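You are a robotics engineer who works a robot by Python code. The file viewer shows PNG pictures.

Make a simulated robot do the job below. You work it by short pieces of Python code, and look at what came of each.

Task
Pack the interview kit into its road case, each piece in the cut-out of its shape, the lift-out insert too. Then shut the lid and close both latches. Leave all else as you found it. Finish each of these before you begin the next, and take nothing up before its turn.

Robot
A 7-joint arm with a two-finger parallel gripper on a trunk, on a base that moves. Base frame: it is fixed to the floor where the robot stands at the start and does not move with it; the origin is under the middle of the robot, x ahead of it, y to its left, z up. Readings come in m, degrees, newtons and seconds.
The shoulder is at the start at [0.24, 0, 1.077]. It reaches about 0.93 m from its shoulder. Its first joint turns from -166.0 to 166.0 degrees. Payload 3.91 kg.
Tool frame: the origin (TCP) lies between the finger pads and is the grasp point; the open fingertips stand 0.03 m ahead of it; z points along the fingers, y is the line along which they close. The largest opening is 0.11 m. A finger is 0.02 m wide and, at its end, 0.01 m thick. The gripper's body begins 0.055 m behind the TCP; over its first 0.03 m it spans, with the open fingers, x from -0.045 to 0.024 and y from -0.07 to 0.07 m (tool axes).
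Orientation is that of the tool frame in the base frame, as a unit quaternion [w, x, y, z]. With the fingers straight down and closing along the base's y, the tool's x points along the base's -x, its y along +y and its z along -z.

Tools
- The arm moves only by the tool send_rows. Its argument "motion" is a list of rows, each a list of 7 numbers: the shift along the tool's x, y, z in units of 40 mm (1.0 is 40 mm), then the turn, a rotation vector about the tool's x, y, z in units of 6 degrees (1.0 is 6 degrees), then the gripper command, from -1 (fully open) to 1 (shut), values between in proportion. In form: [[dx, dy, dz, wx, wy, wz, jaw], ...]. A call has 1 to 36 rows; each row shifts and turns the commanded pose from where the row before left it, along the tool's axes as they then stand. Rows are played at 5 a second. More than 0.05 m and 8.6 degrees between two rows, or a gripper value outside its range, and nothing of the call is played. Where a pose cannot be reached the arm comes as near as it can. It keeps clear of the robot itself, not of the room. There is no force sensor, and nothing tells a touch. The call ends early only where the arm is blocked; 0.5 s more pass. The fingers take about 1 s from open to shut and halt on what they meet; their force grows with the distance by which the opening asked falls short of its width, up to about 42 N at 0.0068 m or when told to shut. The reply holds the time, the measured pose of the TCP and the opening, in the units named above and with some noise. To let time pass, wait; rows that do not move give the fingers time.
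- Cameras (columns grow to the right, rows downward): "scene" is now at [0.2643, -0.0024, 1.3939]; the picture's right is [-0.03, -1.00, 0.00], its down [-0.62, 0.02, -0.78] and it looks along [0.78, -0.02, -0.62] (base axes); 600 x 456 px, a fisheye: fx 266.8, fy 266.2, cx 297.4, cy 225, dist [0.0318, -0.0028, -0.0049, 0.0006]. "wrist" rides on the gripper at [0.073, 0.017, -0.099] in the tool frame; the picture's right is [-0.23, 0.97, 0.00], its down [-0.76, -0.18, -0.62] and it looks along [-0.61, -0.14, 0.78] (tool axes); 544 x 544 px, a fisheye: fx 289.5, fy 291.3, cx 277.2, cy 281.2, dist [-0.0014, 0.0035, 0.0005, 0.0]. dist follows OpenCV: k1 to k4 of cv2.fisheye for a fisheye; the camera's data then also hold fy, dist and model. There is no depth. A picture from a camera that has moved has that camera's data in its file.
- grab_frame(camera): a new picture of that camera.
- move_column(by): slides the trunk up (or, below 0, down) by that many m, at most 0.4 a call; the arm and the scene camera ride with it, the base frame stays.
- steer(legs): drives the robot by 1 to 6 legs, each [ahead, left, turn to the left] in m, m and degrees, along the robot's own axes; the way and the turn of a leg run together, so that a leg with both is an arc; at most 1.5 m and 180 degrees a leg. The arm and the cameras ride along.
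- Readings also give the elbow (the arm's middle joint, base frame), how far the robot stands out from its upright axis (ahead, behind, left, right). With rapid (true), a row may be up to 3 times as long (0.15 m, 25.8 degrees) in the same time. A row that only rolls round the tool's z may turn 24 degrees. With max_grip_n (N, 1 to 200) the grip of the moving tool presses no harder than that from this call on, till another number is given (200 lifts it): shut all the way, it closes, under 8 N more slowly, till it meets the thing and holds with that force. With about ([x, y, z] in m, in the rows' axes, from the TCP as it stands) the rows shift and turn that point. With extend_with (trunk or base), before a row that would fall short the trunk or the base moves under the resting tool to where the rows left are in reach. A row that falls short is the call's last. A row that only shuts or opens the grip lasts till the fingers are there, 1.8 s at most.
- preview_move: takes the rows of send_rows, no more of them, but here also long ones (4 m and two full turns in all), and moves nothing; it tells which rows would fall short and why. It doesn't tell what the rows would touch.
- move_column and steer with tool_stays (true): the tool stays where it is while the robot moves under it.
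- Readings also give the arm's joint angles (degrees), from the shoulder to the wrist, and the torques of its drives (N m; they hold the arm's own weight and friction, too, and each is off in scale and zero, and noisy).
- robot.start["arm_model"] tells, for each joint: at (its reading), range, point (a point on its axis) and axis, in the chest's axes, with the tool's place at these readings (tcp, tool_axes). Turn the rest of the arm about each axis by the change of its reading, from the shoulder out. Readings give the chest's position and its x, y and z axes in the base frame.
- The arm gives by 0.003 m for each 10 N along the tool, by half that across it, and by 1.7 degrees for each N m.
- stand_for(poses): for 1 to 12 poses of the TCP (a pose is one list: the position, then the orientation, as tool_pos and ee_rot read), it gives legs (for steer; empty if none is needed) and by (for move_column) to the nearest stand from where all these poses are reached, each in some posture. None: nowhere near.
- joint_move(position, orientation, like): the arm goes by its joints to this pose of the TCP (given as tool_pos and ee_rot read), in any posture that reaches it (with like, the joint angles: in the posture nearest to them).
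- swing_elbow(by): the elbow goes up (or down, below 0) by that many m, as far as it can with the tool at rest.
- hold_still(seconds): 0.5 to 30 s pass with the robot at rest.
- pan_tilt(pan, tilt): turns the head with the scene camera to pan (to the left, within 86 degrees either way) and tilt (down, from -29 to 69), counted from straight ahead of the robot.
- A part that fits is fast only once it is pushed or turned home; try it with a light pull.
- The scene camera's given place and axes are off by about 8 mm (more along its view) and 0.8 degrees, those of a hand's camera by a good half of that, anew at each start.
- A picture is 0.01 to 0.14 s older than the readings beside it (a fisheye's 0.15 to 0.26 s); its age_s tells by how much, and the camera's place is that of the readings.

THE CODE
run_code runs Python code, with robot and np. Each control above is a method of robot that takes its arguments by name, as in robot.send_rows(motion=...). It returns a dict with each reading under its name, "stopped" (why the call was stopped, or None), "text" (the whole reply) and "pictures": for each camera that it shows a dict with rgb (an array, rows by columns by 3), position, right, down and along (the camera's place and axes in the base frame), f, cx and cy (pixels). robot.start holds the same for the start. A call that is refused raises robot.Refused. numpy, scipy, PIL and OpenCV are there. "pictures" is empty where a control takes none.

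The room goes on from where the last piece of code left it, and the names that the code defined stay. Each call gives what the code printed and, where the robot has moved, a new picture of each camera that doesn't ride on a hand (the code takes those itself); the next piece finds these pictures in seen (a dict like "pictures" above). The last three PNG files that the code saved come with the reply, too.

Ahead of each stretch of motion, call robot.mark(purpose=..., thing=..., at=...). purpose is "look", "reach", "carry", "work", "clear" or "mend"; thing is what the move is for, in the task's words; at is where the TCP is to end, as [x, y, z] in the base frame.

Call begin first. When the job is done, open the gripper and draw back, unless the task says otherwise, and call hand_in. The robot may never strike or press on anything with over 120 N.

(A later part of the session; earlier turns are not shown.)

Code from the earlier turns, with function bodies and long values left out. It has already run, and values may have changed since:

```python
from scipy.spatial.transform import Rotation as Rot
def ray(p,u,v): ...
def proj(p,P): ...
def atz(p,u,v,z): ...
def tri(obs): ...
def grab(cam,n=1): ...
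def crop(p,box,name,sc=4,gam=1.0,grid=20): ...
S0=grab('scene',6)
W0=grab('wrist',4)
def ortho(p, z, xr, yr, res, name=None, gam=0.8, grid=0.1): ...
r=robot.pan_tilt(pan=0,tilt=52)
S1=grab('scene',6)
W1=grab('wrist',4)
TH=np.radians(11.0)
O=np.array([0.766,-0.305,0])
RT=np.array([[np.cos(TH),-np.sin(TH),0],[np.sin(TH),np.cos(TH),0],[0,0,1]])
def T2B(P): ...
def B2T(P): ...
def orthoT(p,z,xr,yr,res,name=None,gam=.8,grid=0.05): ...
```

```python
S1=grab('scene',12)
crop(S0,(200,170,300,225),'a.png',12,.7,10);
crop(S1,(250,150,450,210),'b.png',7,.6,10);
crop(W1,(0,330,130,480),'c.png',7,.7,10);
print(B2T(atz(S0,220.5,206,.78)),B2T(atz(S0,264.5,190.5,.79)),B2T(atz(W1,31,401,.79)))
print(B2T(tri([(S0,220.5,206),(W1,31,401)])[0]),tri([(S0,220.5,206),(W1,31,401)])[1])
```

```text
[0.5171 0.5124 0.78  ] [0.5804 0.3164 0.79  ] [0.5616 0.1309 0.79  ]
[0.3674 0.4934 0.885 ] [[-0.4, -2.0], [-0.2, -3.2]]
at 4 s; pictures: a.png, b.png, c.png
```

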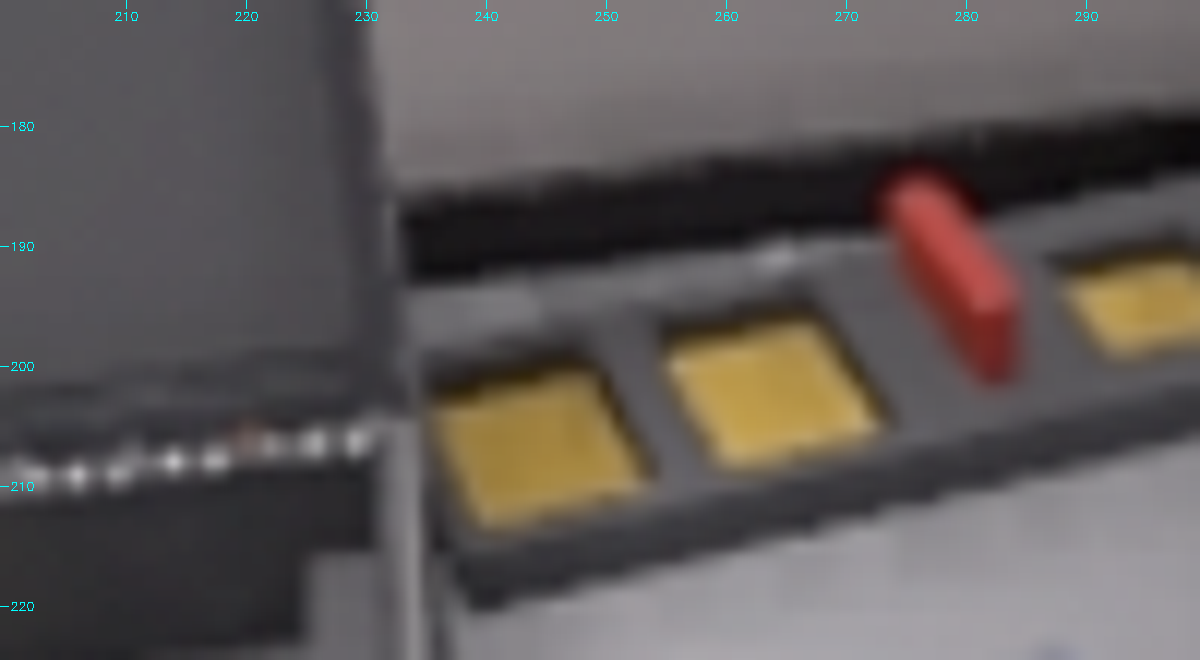

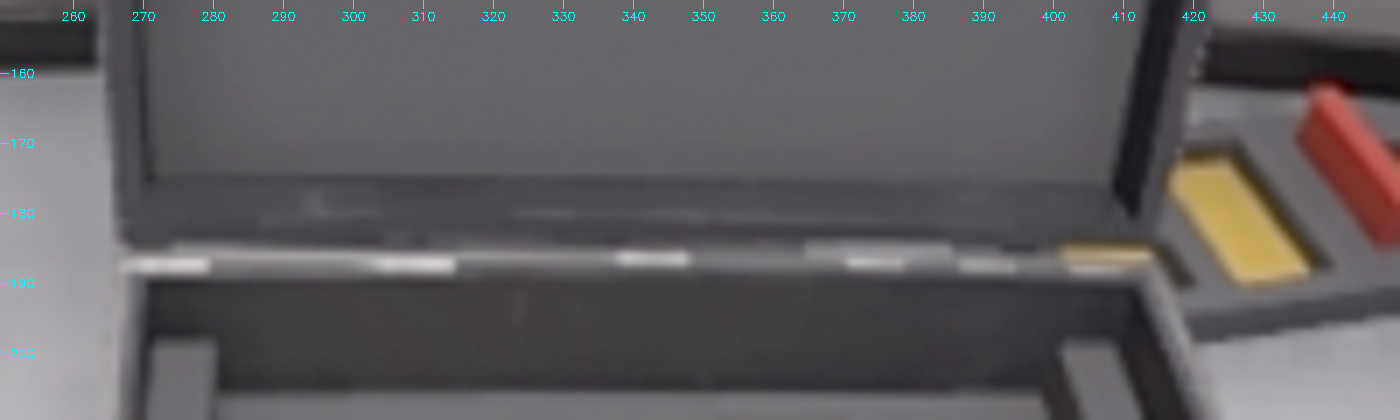

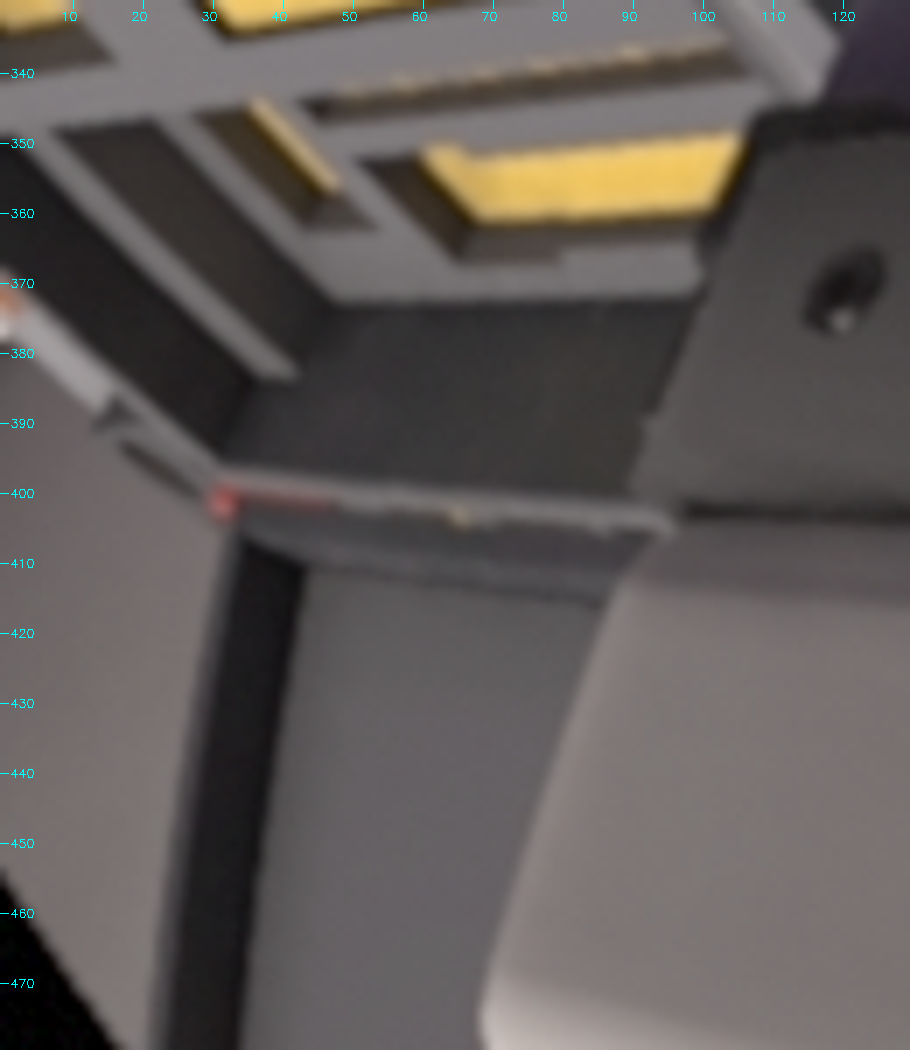

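```python
for i in range(4):
    g=robot.grab_frame(camera='wrist');p=g['pictures']['wrist'];print(p['position'],p['along'],p['right'],g['taken'])
for i in range(3):
    g=robot.grab_frame(camera='scene');p=g['pictures']['scene'];print(p['position'],p['along'])
print(g['text'])
W1=grab('wrist',10)
crop(W1,(70,120,230,350),'a.png',5,.8,10);
crop(W1,(230,130,480,350),'b.png',5,.8,10);
crop(S1,(95,160,275,335),'c.png',7,.8,10);
```

```text
[0.5977 0.7979 1.0638] [ 0.6219 -0.0301 -0.7825] [ 0.0463  0.9989 -0.0015] 
[0.5977 0.7979 1.0638] [ 0.6219 -0.0301 -0.7825] [ 0.0463  0.9989 -0.0015] 
[0.5977 0.7979 1.0638] [ 0.6219 -0.0301 -0.7825] [ 0.0463  0.9989 -0.0015] 
[0.5977 0.7979 1.0638] [ 0.6219 -0.0301 -0.7825] [ 0.0463  0.9989 -0.0015] 
[0.4658 0.4405 1.373 ] [ 0.6056  0.1127 -0.7878]
[0.4658 0.4405 1.373 ] [ 0.6056  0.1127 -0.7878]
[0.4658 0.4405 1.373 ] [ 0.6056  0.1127 -0.7878]
taken
at 4 s; pictures: a.png, b.png, c.png
```

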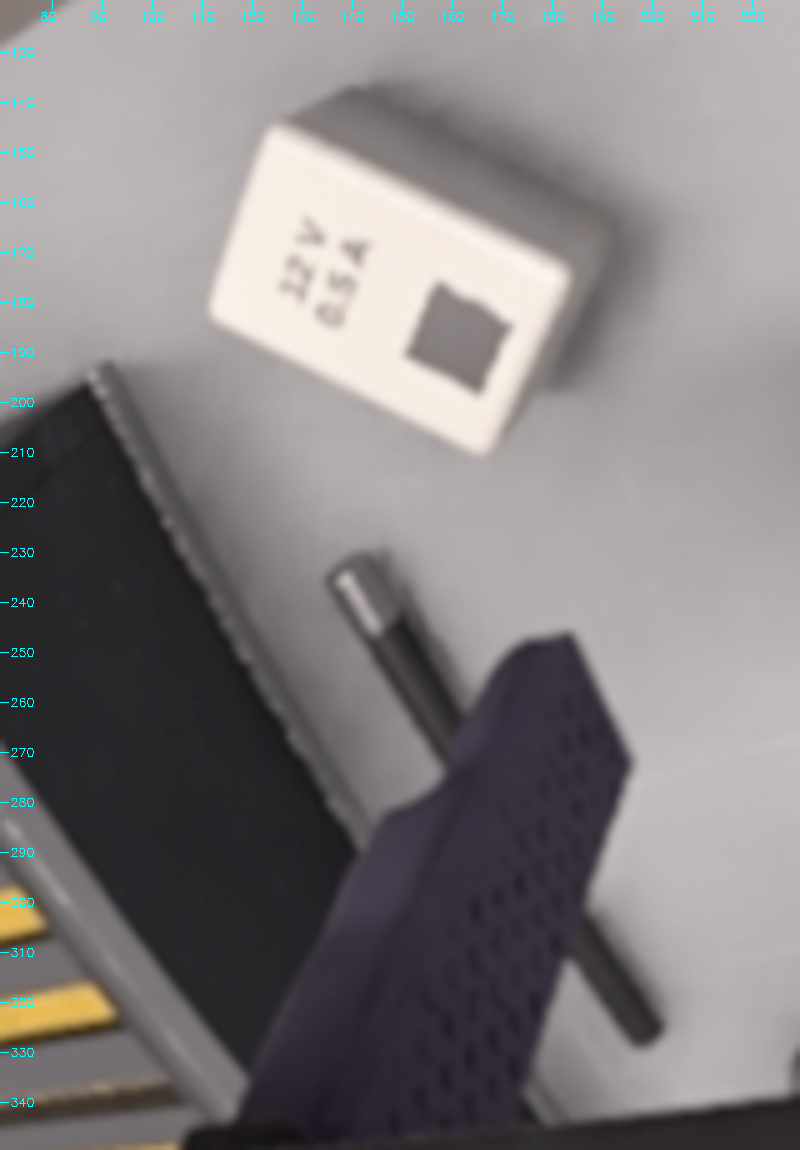

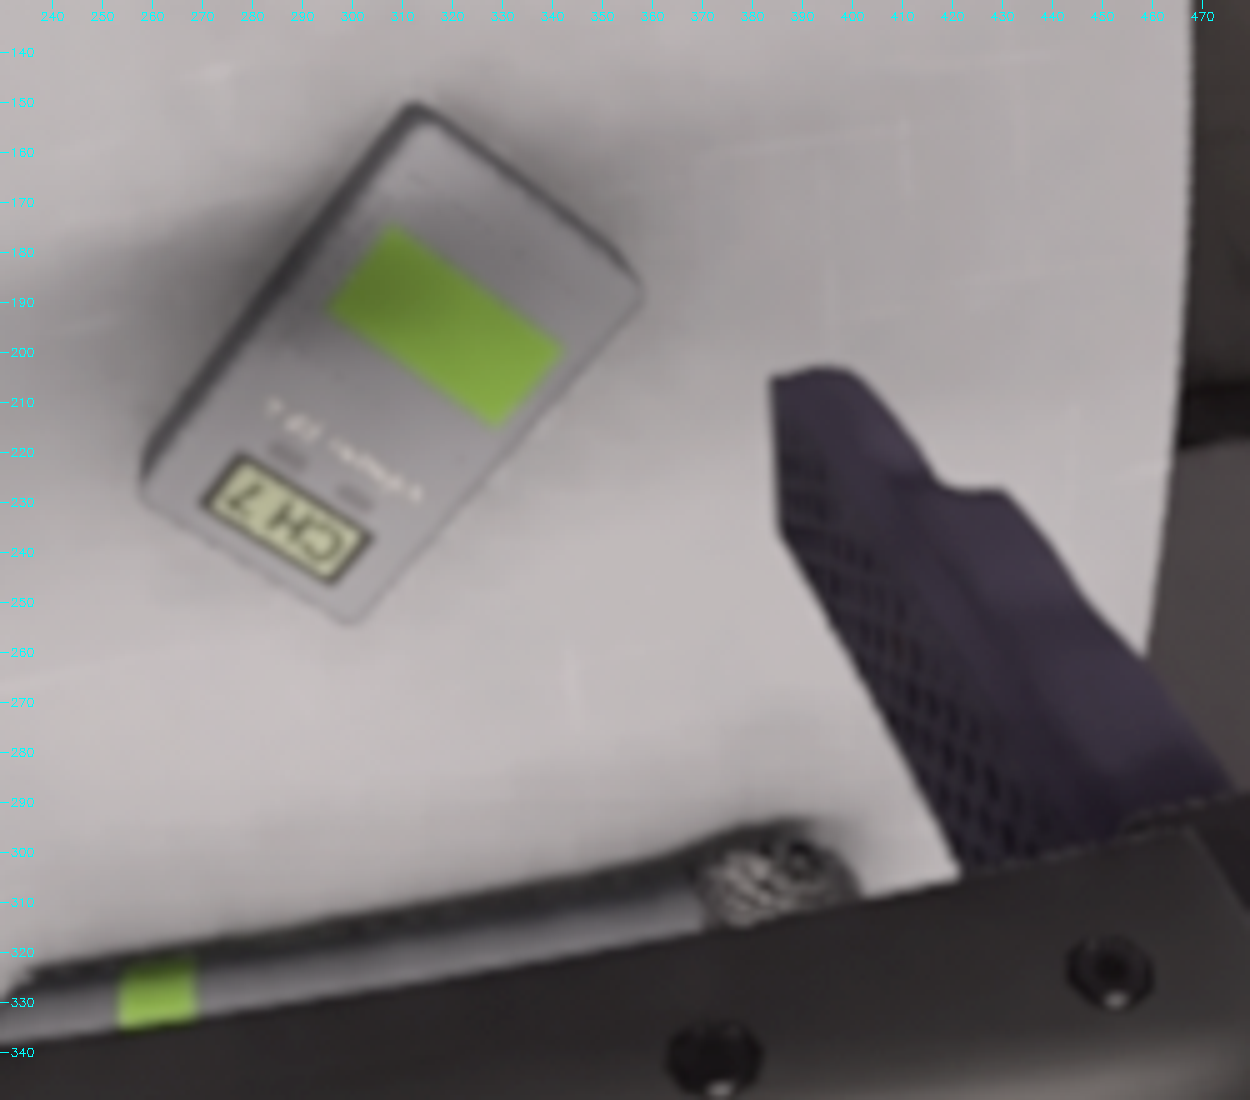

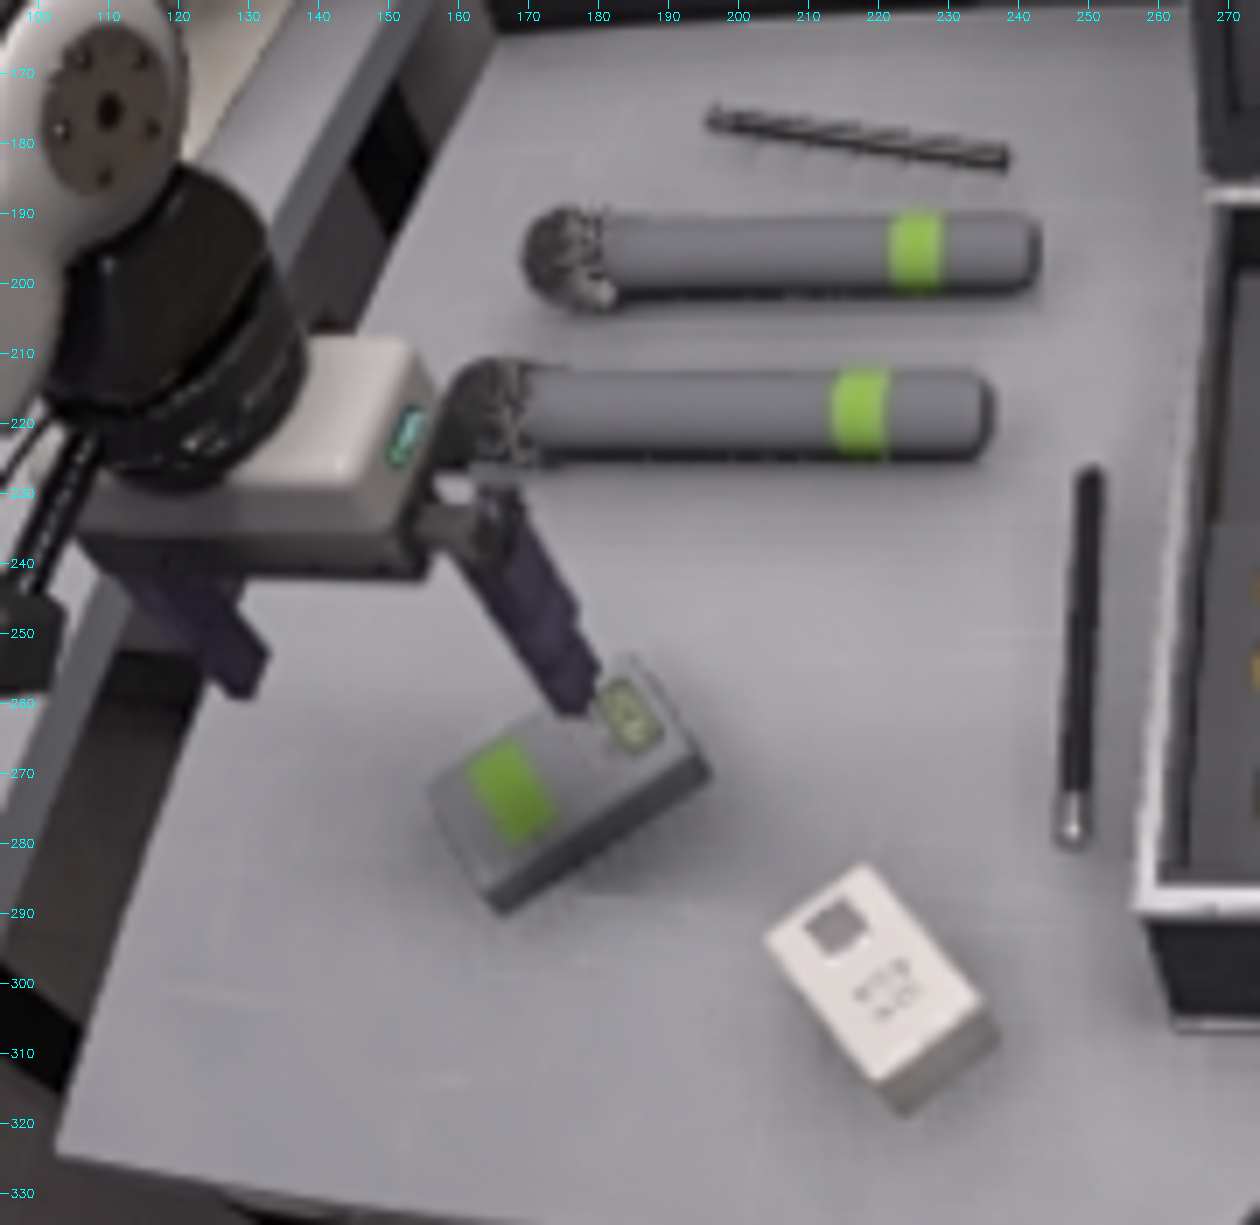

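```python
from scipy.optimize import least_squares
def px(x0,y0,sc,X,Y): return (x0+X/sc-.5,y0+Y/sc-.5)
def Rq(q): return Rot.from_quat([q[1],q[2],q[3],q[0]]).as_matrix()
def camR(p):
    M=np.stack([p['right'],p['down'],p['along']],1);U,_,V=np.linalg.svd(M);return U@V
def kind(p): return 'w' if p['rgb'].shape[1]==544 else 's'
CAL={'w':np.zeros(6),'s':np.zeros(6)}
def cor(p,c=None):
    if p.get('cor'): return p
    c=CAL[kind(p)] if c is None else c
    R=camR(p);q=dict(p);q['position']=np.array(p['position'])+R@c[:3]
    R2=R@Rot.from_rotvec(c[3:6]).as_matrix()
    q['right'],q['down'],q['along']=R2.T;q['cor']=True;return q
# nominal wrist mount
R0=Rq([0,0,1,-.001]);P0=np.array([0.5186,0.3096,0.9652])
R1=Rq([-0.001,-0.091,0.996,0.001]);P1=np.array([0.6718,0.7947,0.965])
for R,P,W in((R0,P0,W0),(R1,P1,W1)):
    print(R.T@(W['position']-P));print(R.T@camR(W))
A=lambda X,Y:px(70,120,5,X,Y);Bb=lambda X,Y:px(230,130,5,X,Y);C=lambda X,Y:px(95,160,7,X,Y)
FT=[((.01,-.055,.03),A(572,632)),((-.01,-.055,.03),A(633,762)),((.01,.055,.03),Bb(769,377)),((-.01,.055,.03),Bb(779,535))]
for t,uv in FT: print(t,uv,proj(W1,P1+R1@np.array(t)))
for t,uv in [((.01,.055,.03),C(250,700)),((-.01,.055,.03),C(271,653))]: print(uv,proj(S1,P1+R1@np.array(t)))
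```

```text
[ 0.0731  0.0171 -0.098 ]
[[-0.2281 -0.7606 -0.6078]
 [ 0.9736 -0.1791 -0.1412]
 [-0.0015 -0.624   0.7814]]
[ 0.0725  0.0168 -0.0986]
[[-0.2266 -0.7613 -0.6075]
 [ 0.974  -0.175  -0.1439]
 [ 0.0032 -0.6243  0.7812]]
(0.01, -0.055, 0.03) (183.9, 245.9) [174.6473 243.5948]
(-0.01, -0.055, 0.03) (196.1, 271.9) [188.6705 272.5308]
(0.01, 0.055, 0.03) (383.3, 204.9) [382.0569 200.8645]
(-0.01, 0.055, 0.03) (385.3, 236.5) [383.5061 235.231 ]
(130.21428571428572, 259.5) [128.4954 255.8568]
(133.21428571428572, 252.78571428571428) [131.3867 248.2024]
at 4 s; pictures: none, as the robot has not moved
```

```python
MR=Rot.from_matrix(np.stack([R0.T@camR(W0),R1.T@camR(W1)])).mean().as_matrix()
MP=np.array([0.073,0.017,-0.0986])
def toolof(w):
    R=camR(w)@MR.T;return np.array(w['position'])-R@MP,R
IM={'S0':S0,'S1':S1,'W0':W0,'W1':W1}
D0=lambda X,Y:px(220,170,7,X,Y);D1=lambda X,Y:px(400,140,6,X,Y);E0=lambda X,Y:px(110,190,8,X,Y);E1=lambda X,Y:px(250,170,6,X,Y)
OBS={}
def ob(n,**k): OBS.setdefault(n,{}).update(k)
ob('g1',S1=C(516,848),W1=Bb(393,225));ob('g2',S1=C(467,769),W1=Bb(565,349));ob('g3',S1=C(513,739),W1=Bb(497,431));ob('g4',S1=C(558,818),W1=Bb(325,306))
ob('a1',S1=C(877,1082),W1=A(273,120));ob('a2',S1=C(762,938),W1=A(574,268));ob('a3',S1=C(864,861),W1=A(487,459));ob('a4',S1=C(984,1001),W1=A(206,316))
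ob('tFL',S1=C(55,1152),W1=(458,28),S0=(21,325));ob('cBL',S1=C(1172,1031),W1=A(108,361),W0=px(380,130,4,415,481))
ob('an1',S1=C(1091,466),W1=A(651,1040));ob('an2',S1=C(1072,851),W1=A(347,563))
ob('tFR',S0=D0(1190,800),S1=D1(903,1000),W0=(52,355.5))
ob('f1',S0=D0(766,355),S1=D1(622,505));ob('f2',S0=D0(858,406),S1=D1(699,577));
ob('h1',S0=D0(686,622),S1=D1(603,786));ob('h2',S0=D0(778,646),S1=D1(672,828));ob('h3',S0=D0(757,684),S1=D1(662,860));ob('h4',S0=D0(664,657),S1=D1(592,817))
ob('tin1',S0=D0(353,790),S1=D1(377,943))
ob('apex',S0=E0(613,543),S1=E1(766,535));ob('hole',S0=E0(843,565),S1=E1(997,592));ob('r1',S0=E0(607,449),S1=E1(722,421));ob('r2',S0=E0(867,414),S1=E1(962,415))
ob('cBR',S0=E0(1059,791),S1=E1(1097,781));ob('cTR',S0=E0(1022,612),S1=E1(1198,671))
TOOLOBS=[('W1','W1',t,uv,1.0) for t,uv in FT]+[('S1','W1',(.01,.055,.03),C(250,700),.7),('S1','W1',(-.01,.055,.03),C(271,653),.7)]
PTS={}
def bundle(verbose=True):
    names=[n for n in OBS if len(OBS[n])>1]
    X0=[tri([(cor(IM[k]),*uv) for k,uv in OBS[n].items()])[0] for n in names]
    ims=sorted({k for n in names for k in OBS[n]})
    def f(x,det=False):
        cw,cs=x[:6],x[6:12];fw=x[12];j=x[13:13+6*len(ims)].reshape(-1,6);X=x[13+6*len(ims):].reshape(-1,3)
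        cams={k:cor(IM[k],(cw if kind(IM[k])=='w' else cs)+j[i]) for i,k in enumerate(ims)}
        r=[];lab=[]
        for n,P in zip(names,X):
            for k,uv in OBS[n].items(): r.append((proj(cams[k],P)-uv)/.5);lab.append((n,k))
        for k,kw,t,uv,sg in TOOLOBS:
            P,R=toolof(IM[kw]);t=np.array(t)*[fw,1,1]
            r.append((proj(cams[k] if k!=kw else cor(IM[k],cw),P+R@t)-uv)/sg);lab.append((tuple(t),k))
        if det: return lab,r
        pr=[cw/[.003,.003,.006,.006,.006,.006],cs/[.005,.005,.01,.01,.01,.01],[(fw-1)/.05],(j/[.0004,.0004,.0004,.001,.001,.001]).ravel()]
        return np.concatenate(r+pr)
    x0=np.concatenate([CAL['w'],CAL['s'],[1],np.zeros(6*len(ims)),np.ravel(X0)])
    s=least_squares(f,x0,loss='soft_l1',f_scale=2,x_scale='jac')
    CAL['w']=s.x[:6];CAL['s']=s.x[6:12];sd=np.sqrt(np.diag(np.linalg.inv(s.jac.T@s.jac)))
    for n,P in zip(names,s.x[13+6*len(ims):].reshape(-1,3)):PTS[n]=P
    print('w',CAL['w'],'sd',sd[:6]);print('s',CAL['s'],'sd',sd[6:12],'fw',s.x[12],'cost',s.cost)
    if verbose:
        for l,r in zip(*f(s.x,True)):
            if np.linalg.norm(r)>2.2:print('  res',l,r)
    return s
s=bundle()
for n,P in PTS.items():print(n,B2T(P))
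```

```text
w [-0.0033  0.0003 -0.0058 -0.0007 -0.0006  0.0004] sd [0.0008 0.0008 0.0008 0.0049 0.0044 0.0019]
s [ 0.0055 -0.0041  0.0012  0.01   -0.0132  0.0013] sd [0.0024 0.0029 0.0027 0.0053 0.0028 0.0023] fw 0.9594142849895265 cost 11.21348566069081
g1 [0.1299 1.1205 0.8007]
g2 [0.1612 1.1493 0.8032]
g3 [0.1761 1.1331 0.8035]
g4 [0.1421 1.1044 0.8039]
a1 [0.0454 0.9633 0.8135]
a2 [0.094  1.0107 0.8146]
a3 [0.1249 0.9785 0.8155]
a4 [0.0759 0.9307 0.8138]
tFL [-0.0041  1.3101  0.7759]
cBL [0.0804 0.873  0.7786]
an1 [0.3207 0.924  0.7829]
an2 [0.1494 0.9136 0.7823]
tFR [0.0046 0.0095 0.7707]
f1 [0.293  0.1233 0.8224]
f2 [0.2439 0.0902 0.8214]
h1 [0.1361 0.2078 0.802 ]
h2 [0.1092 0.1732 0.8038]
h3 [0.0932 0.1871 0.8012]
h4 [0.1205 0.2217 0.7998]
tin1 [0.0739 0.3673 0.7972]
apex [0.1599 0.6064 0.8625]
hole [0.1311 0.5163 0.8622]
r1 [0.2139 0.6151 0.8628]
r2 [0.2161 0.5092 0.8608]
cBR [0.0791 0.4513 0.7839]
cTR [0.0825 0.4491 0.8775]
at 4 s; pictures: none, as the robot has not moved
```

```python
from scipy.spatial.transform import Slerp
RD=np.diag([-1.,1,-1])
def Rt(yaw=0,pitch=0,roll=0):
    # table frame; pitch>0: fingers point away from the robot (+u) ; roll>0: fingers point to the left (+v)
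    return (Rot.from_euler('x',roll,degrees=True)*Rot.from_euler('y',-pitch,degrees=True)*Rot.from_euler('z',yaw,degrees=True)).as_matrix()@RD
def now():
    P,R=toolof(robot.grab_frame(camera='wrist')['pictures']['wrist']);return B2T(P),RT.T@R
ST={'w':0.11,'cmd':None}
def jaw(w): return float(np.clip(1-2*w/0.11,-1,1))
def ang(Ra,Rb): return np.degrees(Rot.from_matrix(Ra.T@Rb).magnitude())
def plan(wps,v=0.044,wv=7.5,blend=0.04,start=None,vend=None):
    P0,R0=start if start is not None else (ST['cmd'] if ST['cmd'] is not None else now())
    Ps=[np.array(P0,float)];Rs=[R0];Ws=[ST['w']]
    for wp in wps:
        Ps.append(np.array(wp[0],float));Rs.append(wp[1] if len(wp)>1 and wp[1] is not None else Rs[-1]);Ws.append(wp[2] if len(wp)>2 else Ws[-1])
    L=[max(np.linalg.norm(Ps[i+1]-Ps[i])/v,ang(Rs[i],Rs[i+1])/wv,1e-3) for i in range(len(Ps)-1)]
    K=np.concatenate([[0],np.cumsum(L)]);sl=Slerp(K,Rot.from_matrix(np.array(Rs)));Ps=np.array(Ps)
    lin=lambda s:np.array([np.interp(s,K,Ps[:,i]) for i in range(3)])
    def pos(s):
        for i in range(1,len(K)-1):
            b=min(blend/v,L[i-1]/2,L[i]/2)
            if abs(s-K[i])<b:
                t=(s-K[i]+b)/(2*b);return (1-t)**2*lin(K[i]-b)+2*t*(1-t)*Ps[i]+t*t*lin(K[i]+b)
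        return lin(s)
    n=max(1,int(np.ceil(K[-1])))
    while True:
        wts=np.ones(n)
        if n>=3: wts[0]=.55;wts[-1]=.45
        if n>=6: wts[-2]=.75;wts[-1]=.35
        if K[-1]/wts.sum()<=1.0:break
        n+=1
    ss=np.minimum(np.cumsum(wts)/wts.sum()*K[-1],K[-1])
    rows=[];Pp,Rp=Ps[0],Rs[0];poses=[]
    for s in ss:
        P=pos(s);R=sl(s).as_matrix()
        rows.append([*(Rp.T@(P-Pp)/.04),*(np.degrees(Rot.from_matrix(Rp.T@R).as_rotvec())/6),jaw(np.interp(s,K,Ws))]);Pp,Rp=P,R;poses.append((P,R))
    return [[float(x) for x in r] for r in rows],(Ps[-1],Rs[-1]),Ws[-1]
def report(r):
    P,R=now();c=ST['cmd']
    print('t',r['time'],'stop',r['stopped'],'T',P,'w',r['width'],'err mm',None if c is None else np.round((P-c[0])*1e3,1),'deg',None if c is None else np.round(np.degrees(Rot.from_matrix(R@c[1].T).as_rotvec()),2))
    print('  q',r['joint angles'],'tq',r['joint torques'],'elb',B2T(r['elbow']),'chest z',r['chest position'][2])
    ST['r']=r
def go(wps,dry=False,send={},**k):
    rows,end,w=plan(wps,**k)
    if dry:
        print(len(rows),robot.preview_move(motion=rows[:36])['text']);return
    for i in range(0,len(rows),36):
        r=robot.send_rows(motion=rows[i:i+36],**send)
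        if r['stopped']: break
    ST['w']=w;ST['cmd']=end;report(r)
    if r['stopped']: ST['cmd']=None;print(r['text']);raise RuntimeError('stopped')
    return r
def grip(w,**k):
    r=robot.send_rows(motion=[[0,0,0,0,0,0,jaw(w)]],**k);ST['w']=w;report(r);return r
def mark(p,t,P): robot.mark(purpose=p,thing=t,at=[float(x) for x in T2B(P)])
print(now())
wp=[([0.0853,0.9708,0.895],Rt(44.3),0.08)]
go(wp,dry=True)
mark('reach','power adapter',[0.0853,0.9708,0.895])
r=go(wp)
W2=grab('wrist',6);S2=grab('scene',6);IM['W2']=W2;IM['S2']=S2
print(r['pictures'].keys())
crop(W2,(0,0,544,544),'a.png',2,.75);
```

```text
(array([0.1179, 1.0971, 0.965 ]), array([[-1.    ,  0.009 , -0.0021],
       [ 0.009 ,  1.    , -0.0001],
       [ 0.0021, -0.0002, -1.    ]]))
8 every row is in reach
t 6.7 stop None T [0.0861 0.9698 0.8959] w 0.0844 err mm [ 0.8 -1.   0.9] deg [ 0.08  0.21 -0.21]
  q [-106.8, 93.8, 85.7, 140.5, 84.3, 89.9, 101.5] tq [1.86, 13.86, -9.68, -0.38, 0.18, -0.2, -0.21] elb [-0.2305  1.1423  1.0982] chest z 1.0708
dict_keys([])
at 7 s; pictures: scene, a.png
```

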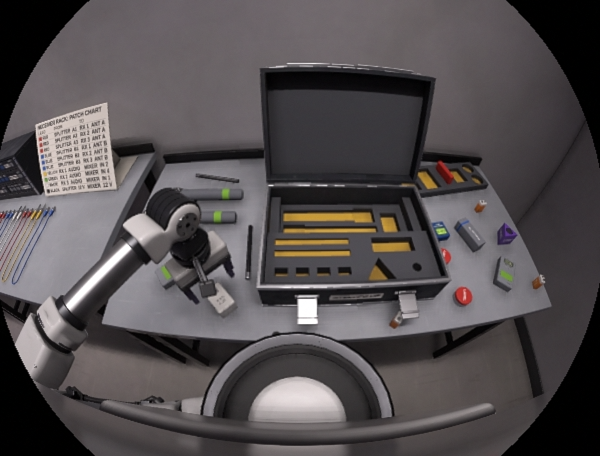

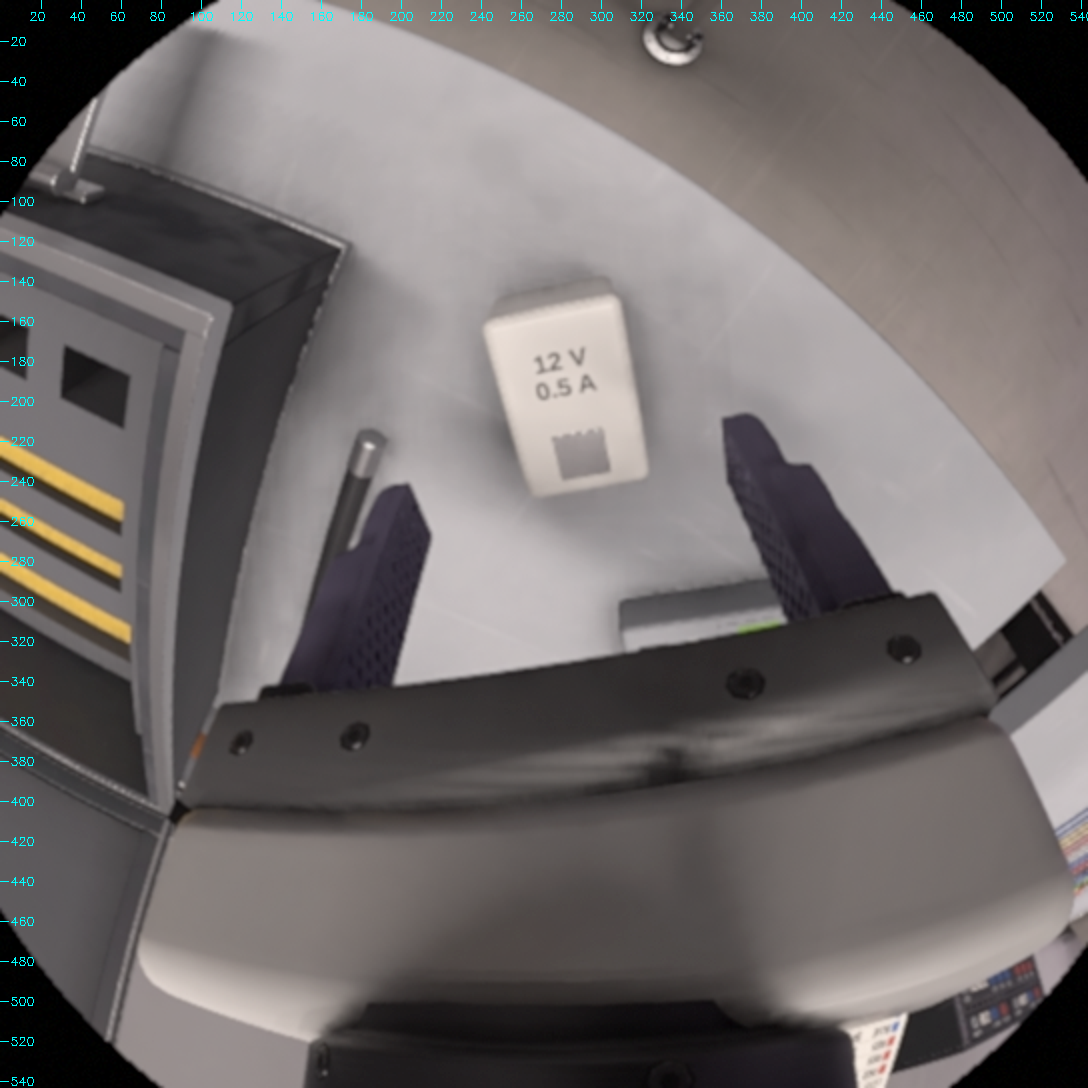

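```python
W2=grab('wrist',8);IM['W2']=W2;print(now())
crop(W2,(150,100,400,290),'a.png',5,.8,10);
crop(W2,(0,60,200,330),'b.png',5,.7,10);
crop(W2,(50,320,150,430),'c.png',8,.7,10);
```

```text
(array([0.0861, 0.9698, 0.8959]), array([[-0.7182, -0.6958, -0.0037],
       [-0.6958,  0.7182,  0.0014],
       [ 0.0017,  0.0036, -1.    ]]))
at 7 s; pictures: a.png, b.png, c.png
```

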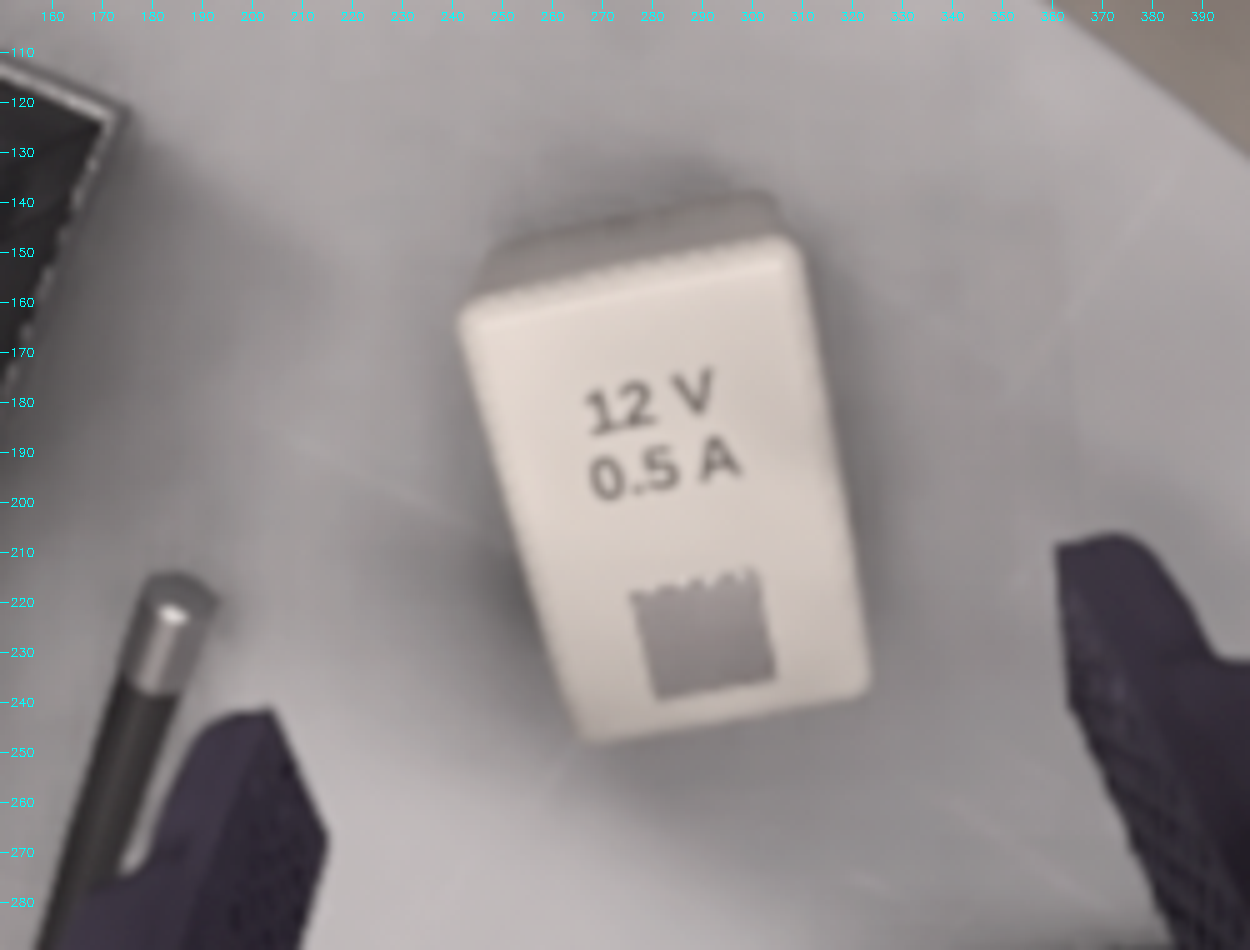

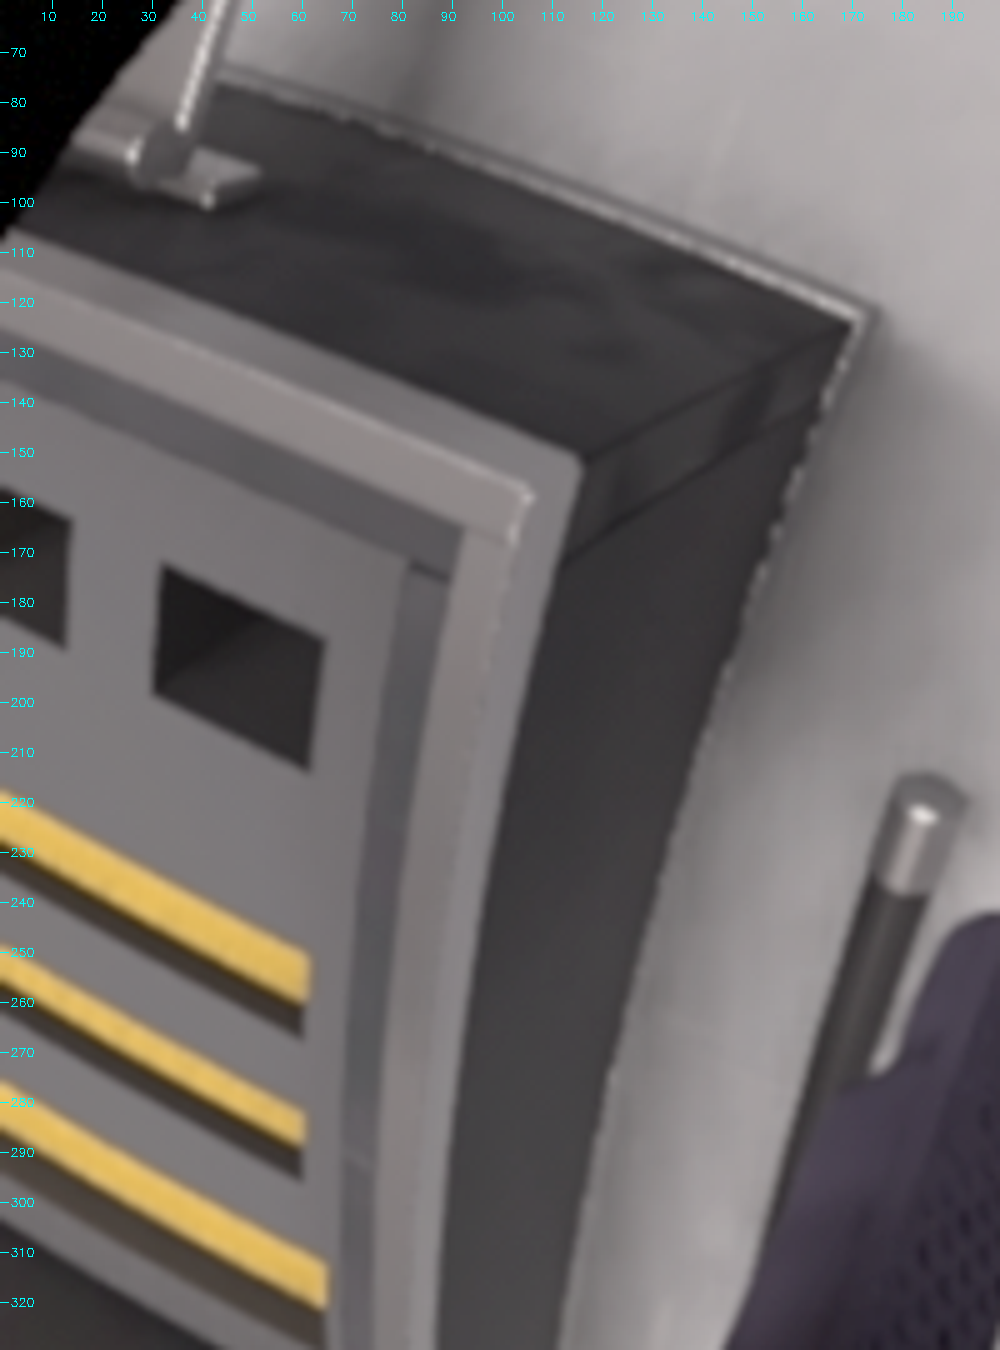

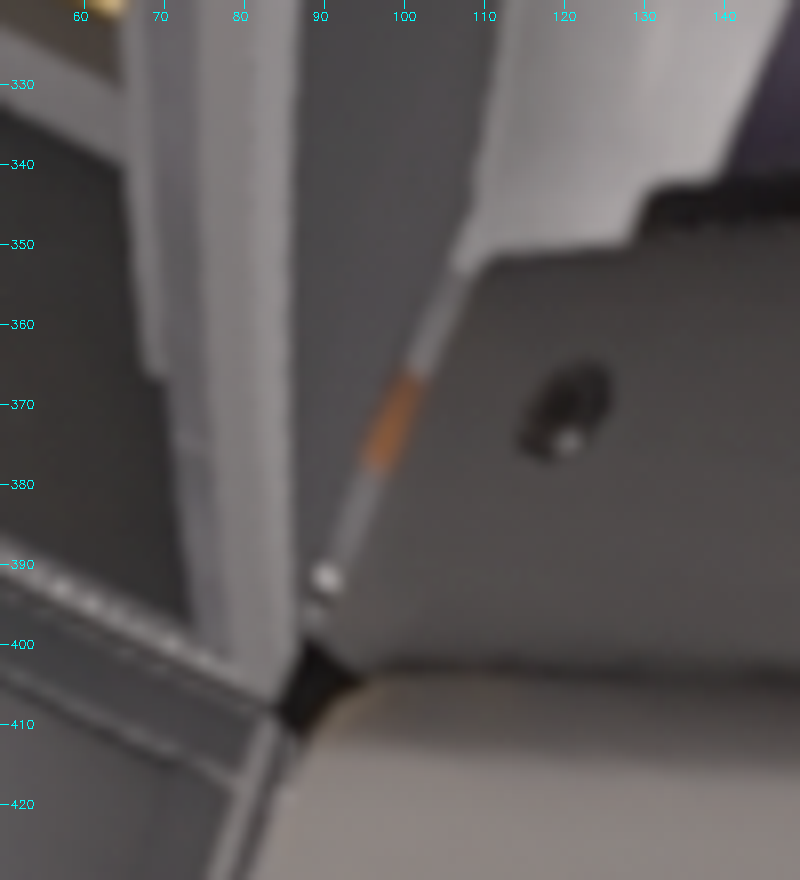

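```python
crop(W1,(0,220,130,390),'a.png',7,.7,10);
crop(W2,(460,230,544,330),'b.png',6,.7,10);
crop(W1,(420,0,500,70),'c.png',6,.9,10);
print(robot.hold_still.__doc__)
```

```text
None
at 7 s; pictures: a.png, b.png, c.png
```

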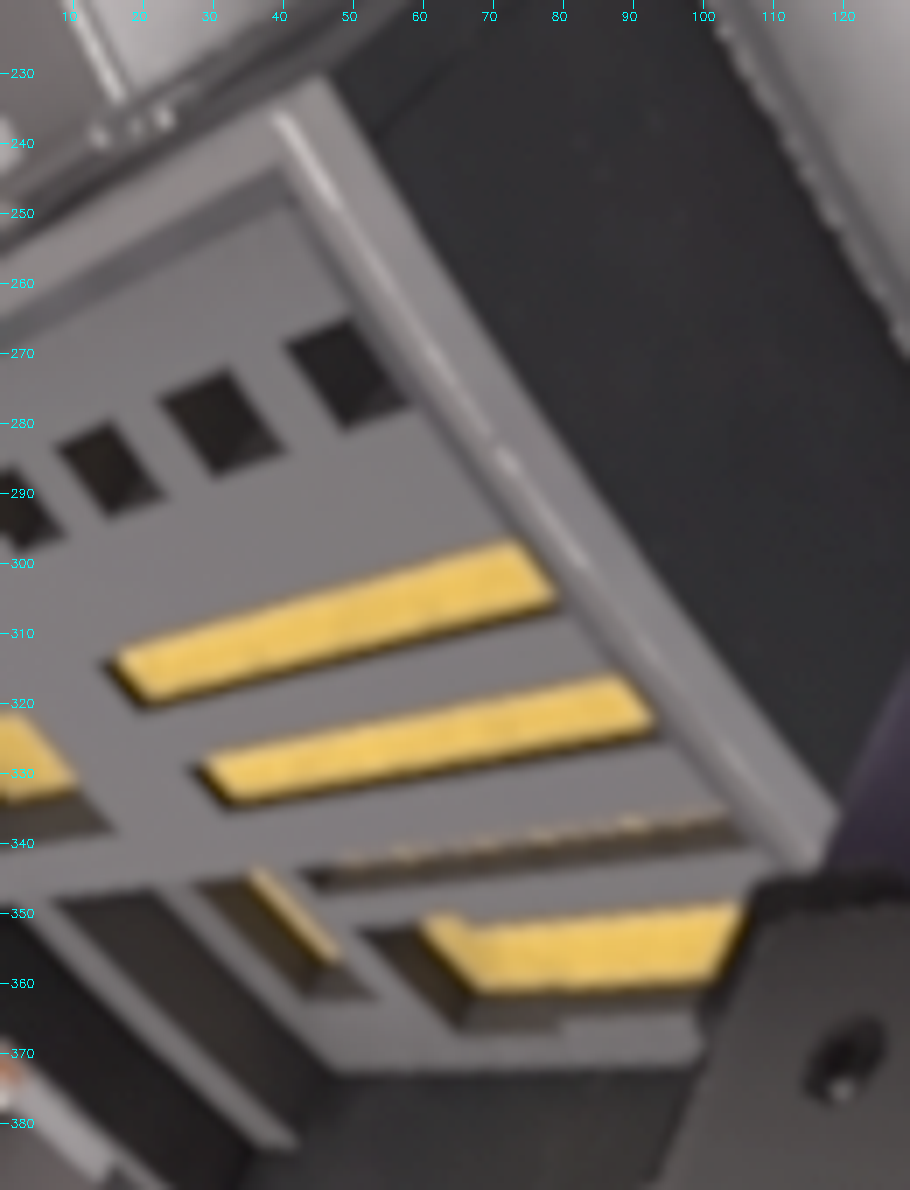

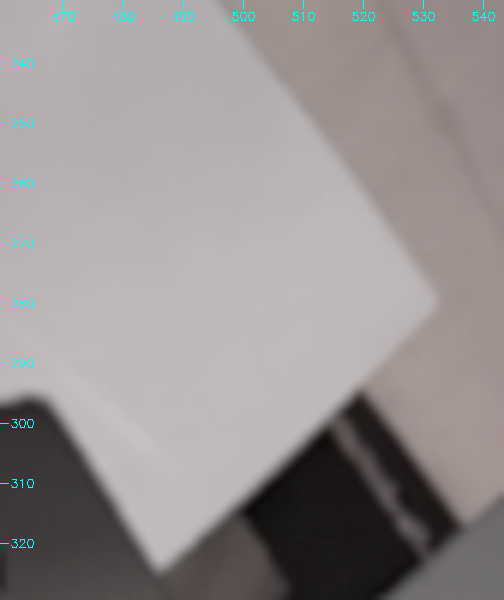

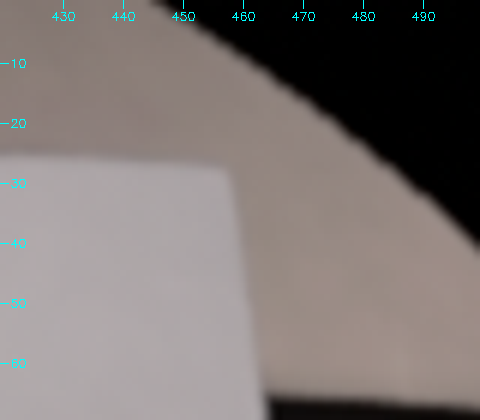

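```python
A2=lambda X,Y:px(150,100,5,X,Y);B2=lambda X,Y:px(0,60,5,X,Y);F1=lambda X,Y:px(0,220,7,X,Y)
ob('sq1',W1=A(439,281),W2=A2(758,570));ob('sq2',W1=A(514,324),W2=A2(778,679));ob('sq3',W1=A(483,396),W2=A2(657,702));ob('sq4',W1=A(404,357),W2=A2(629,594))
ob('a1',W2=A2(800,232));ob('a2',W2=A2(874,694));ob('a3',W2=A2(580,746));ob('a4',W2=A2(455,308))
ob('cBL',W2=A2(131,108));ob('tFL',W2=px(460,230,6,440,301),W1=px(420,0,6,230,169))
ob('b1nl',W2=B2(327,637),S1=E1(150,647));ob('b1fl',W2=B2(311,773),S1=E1(149,599))
ob('b1nr',W2=B2(163,562),S1=E1(230,646),W1=F1(283,344));ob('b1fr',W2=B2(152,693),S1=E1(227,598),W1=F1(344,432))
ob('b2nl',W2=B2(72,519),S1=E1(276,646),W1=F1(229,368));ob('b2fl',W2=B2(67,651),S1=E1(274,597),W1=F1(288,452))
ob('b2nr',S1=E1(356,644),W1=F1(157,400));ob('b2fr',S1=E1(352,596),W1=F1(215,481))
ob('trim',W2=B2(586,462),W1=F1(322,73));ob('rimin',W2=B2(464,527),W1=F1(283,160))
ob('r1',W1=F1(116,832))
ob('adFR',S1=E1(866,270),W1=F1(305,1000));ob('adFL',S1=E1(776,271),W1=F1(380,999))
ob('m2FR',S1=E1(729,242),W1=F1(457,1033));ob('m2step',S1=E1(613,241),W1=F1(564,1035))
ob('ledgeRfl',S1=E1(910,173),W1=F1(300,1147));ob('lowFR',S1=E1(893,217),W1=F1(334,1074))
ob('an1FR',S1=E1(598,489),W1=F1(140,715));ob('an2FR',S1=E1(591,421),W1=F1(229,812))
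ob('an1FL',S1=E1(147,489),W2=B2(302,1042));ob('an2FL',S1=E1(151,424),W2=B2(303,1182))
ob('an1NL',S1=E1(147,531),W2=B2(310,953));ob('an2NL',S1=E1(151,461),W2=B2(306,1112))
s=bundle()
for n,P in PTS.items():print(n,B2T(P))
print(B2T(atz(cor(W2),98,372,.79)))
for t,uv in [((.01,-.04,.03),A2(273,707)),((.01,.04,.03),A2(1055,544))]:
    P,R=toolof(W2);d=R.T@ray(cor(W2),*uv);o=R.T@(cor(W2)['position']-P);print(o+d*(.03-o[2])/d[2])
```

```text
w [-0.0027  0.0002 -0.0059 -0.0011 -0.0044  0.    ] sd [0.0006 0.0005 0.0008 0.0029 0.0028 0.0017]
s [ 0.0041 -0.005   0.0004  0.0099 -0.0114  0.0003] sd [0.0018 0.0022 0.0019 0.0037 0.0026 0.0018] fw 0.9602708277556296 cost 22.731553981233358
g1 [0.1291 1.12   0.8022]
g2 [0.1602 1.1485 0.805 ]
g3 [0.175  1.1323 0.8051]
g4 [0.1413 1.1039 0.8054]
a1 [0.044  0.9636 0.8152]
a2 [0.0938 1.0104 0.816 ]
a3 [0.1243 0.978  0.8161]
a4 [0.0748 0.9311 0.8156]
tFL [-0.0043  1.3085  0.7774]
cBL [0.0794 0.8722 0.779 ]
an1 [0.3189 0.9237 0.7846]
an2 [0.1483 0.9135 0.7839]
tFR [0.0038 0.0094 0.7728]
f1 [0.2932 0.1228 0.8238]
f2 [0.2441 0.0897 0.823 ]
h1 [0.1361 0.2075 0.8035]
h2 [0.1091 0.1729 0.8054]
h3 [0.0932 0.1869 0.8028]
h4 [0.1205 0.2214 0.8013]
tin1 [0.074  0.3671 0.7984]
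apex [0.1604 0.6063 0.8629]
hole [0.1315 0.5162 0.8629]
r1 [0.2151 0.615  0.8628]
r2 [0.2166 0.5091 0.8614]
cBR [0.0793 0.451  0.7849]
cTR [0.0827 0.449  0.8785]
sq1 [0.0862 0.9845 0.8171]
sq2 [0.0989 0.9961 0.818 ]
sq3 [0.1112 0.9835 0.8173]
sq4 [0.0982 0.9711 0.8176]
b1nl [0.119  0.839  0.8607]
b1fl [0.1378 0.8401 0.8621]
b1nr [0.1193 0.8103 0.8608]
b1fr [0.138  0.8111 0.8618]
b2nl [0.1187 0.7933 0.8618]
b2fl [0.1375 0.7944 0.8626]
b2nr [0.1192 0.7645 0.8611]
b2fr [0.1382 0.7656 0.8618]
trim [0.0795 0.8731 0.8726]
rimin [0.0862 0.8661 0.8817]
adFR [0.3383 0.5098 0.8118]
adFL [0.3378 0.5563 0.8126]
m2FR [0.3571 0.5759 0.8111]
m2step [0.355  0.6345 0.8146]
ledgeRfl [0.3736 0.4867 0.8438]
lowFR [0.3717 0.488  0.8149]
an1FR [0.1852 0.6691 0.8605]
an2FR [0.2179 0.6679 0.859 ]
an1FL [0.1838 0.8422 0.8628]
an2FL [0.2152 0.8424 0.8624]
an1NL [0.1672 0.8422 0.8618]
an2NL [0.1994 0.8424 0.8616]
[0.4658 0.8623 0.79  ]
[ 0.0096 -0.0424  0.03  ]
[0.0099 0.0425 0.03  ]
at 7 s; pictures: none, as the robot has not moved
```

```python
import inspect
def plan(wps,v=0.044,wv=7.5,blend=0.04,start=None):
    P0,R0=start if start is not None else (ST['cmd'] if ST['cmd'] is not None else now())
    Ps=[np.array(P0,float)];Rs=[R0];Ws=[ST['w']]
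    for wp in wps:
        Ps.append(np.array(wp[0],float));Rs.append(wp[1] if len(wp)>1 and wp[1] is not None else Rs[-1]);Ws.append(wp[2] if len(wp)>2 else Ws[-1])
    L=[max(np.linalg.norm(Ps[i+1]-Ps[i])/v,ang(Rs[i],Rs[i+1])/wv,1e-3) for i in range(len(Ps)-1)]
    K=np.concatenate([[0],np.cumsum(L)]);sl=Slerp(K,Rot.from_matrix(np.array(Rs)));Ps=np.array(Ps)
    lin=lambda s:np.array([np.interp(s,K,Ps[:,i]) for i in range(3)])
    def pos(s):
        for i in range(1,len(K)-1):
            b=min(blend/v,L[i-1]/2,L[i]/2)
            if abs(s-K[i])<b:
                t=(s-K[i]+b)/(2*b);return (1-t)**2*lin(K[i]-b)+2*t*(1-t)*Ps[i]+t*t*lin(K[i]+b)
        return lin(s)
    n=max(1,int(np.ceil(K[-1])))
    while True:
        wts=np.ones(n)
        if n>=3: wts[0]=.55;wts[-1]=.45
        if n>=6: wts[-2]=.75;wts[-1]=.35
        if K[-1]/wts.sum()<=1.0:break
        n+=1
    ss=np.minimum(np.cumsum(wts)/wts.sum()*K[-1],K[-1])
    rows=[];Pp,Rp=Ps[0],Rs[0];sp=0;ST['poses']=[]
    for s in ss:
        P=pos(s);R=sl(s).as_matrix()
        seg=min(int(np.searchsorted(K,sp+1e-9,side='right')),len(K)-1)
        if s>=K[-1]-1e-9: seg=len(K)-1
        rows.append([*(Rp.T@(P-Pp)/.04),*(np.degrees(Rot.from_matrix(Rp.T@R).as_rotvec())/6),jaw(Ws[seg])]);Pp,Rp=P,R;sp=s;ST['poses'].append((P,R))
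    return [[float(x) for x in r] for r in rows],(Ps[-1],Rs[-1]),Ws[-1]
def intool(w,uv,axis,val):
    P,R=toolof(w);c=cor(w);d=R.T@ray(c,*uv);o=R.T@(c['position']-P);return o+d*(val-o[axis])/d[axis]
for XY in [(830,366),(857,374),(940,487),(1005,490),(1145,655),(1235,790)]: print(intool(W1,Bb(*XY),0,.0096))
mark('reach','power adapter',[0.0842,0.9708,0.830])
go([([0.0842,0.9708,0.830],Rt(43.3))],v=.03)
grip(0)
W3=grab('wrist',6);IM['W3']=W3
crop(W3,(130,120,430,380),'a.png',4,.9,10);
```

```text
[0.0096 0.0619 0.0305]
[0.0096 0.064  0.0278]
[0.0096 0.0631 0.0037]
[0.0096 0.0688 0.0015]
[ 0.0096  0.0694 -0.0242]
[ 0.0096  0.0687 -0.0399]
t 8.0 stop None T [0.0845 0.9685 0.8281] w 0.0802 err mm [ 0.3 -2.3 -1.9] deg [ 0.08  0.2  -0.18]
  q [-106.7, 90.0, 97.4, 140.6, 95.7, 85.5, 102.2] tq [1.5, 15.2, -9.97, 1.66, 0.02, -0.1, -0.07] elb [-0.2319  1.1406  1.0671] chest z 1.0708
t 9.4 stop None T [0.0845 0.9686 0.8282] w 0.045 err mm [ 0.3 -2.2 -1.8] deg [ 0.05  0.16 -0.17]
  q [-106.7, 90.0, 97.3, 140.6, 95.7, 85.5, 102.2] tq [1.63, 14.67, -9.93, 1.76, 0.15, 0.01, -0.16] elb [-0.2284  1.1453  1.0679] chest z 1.0708
at 9 s; pictures: scene, a.png
```

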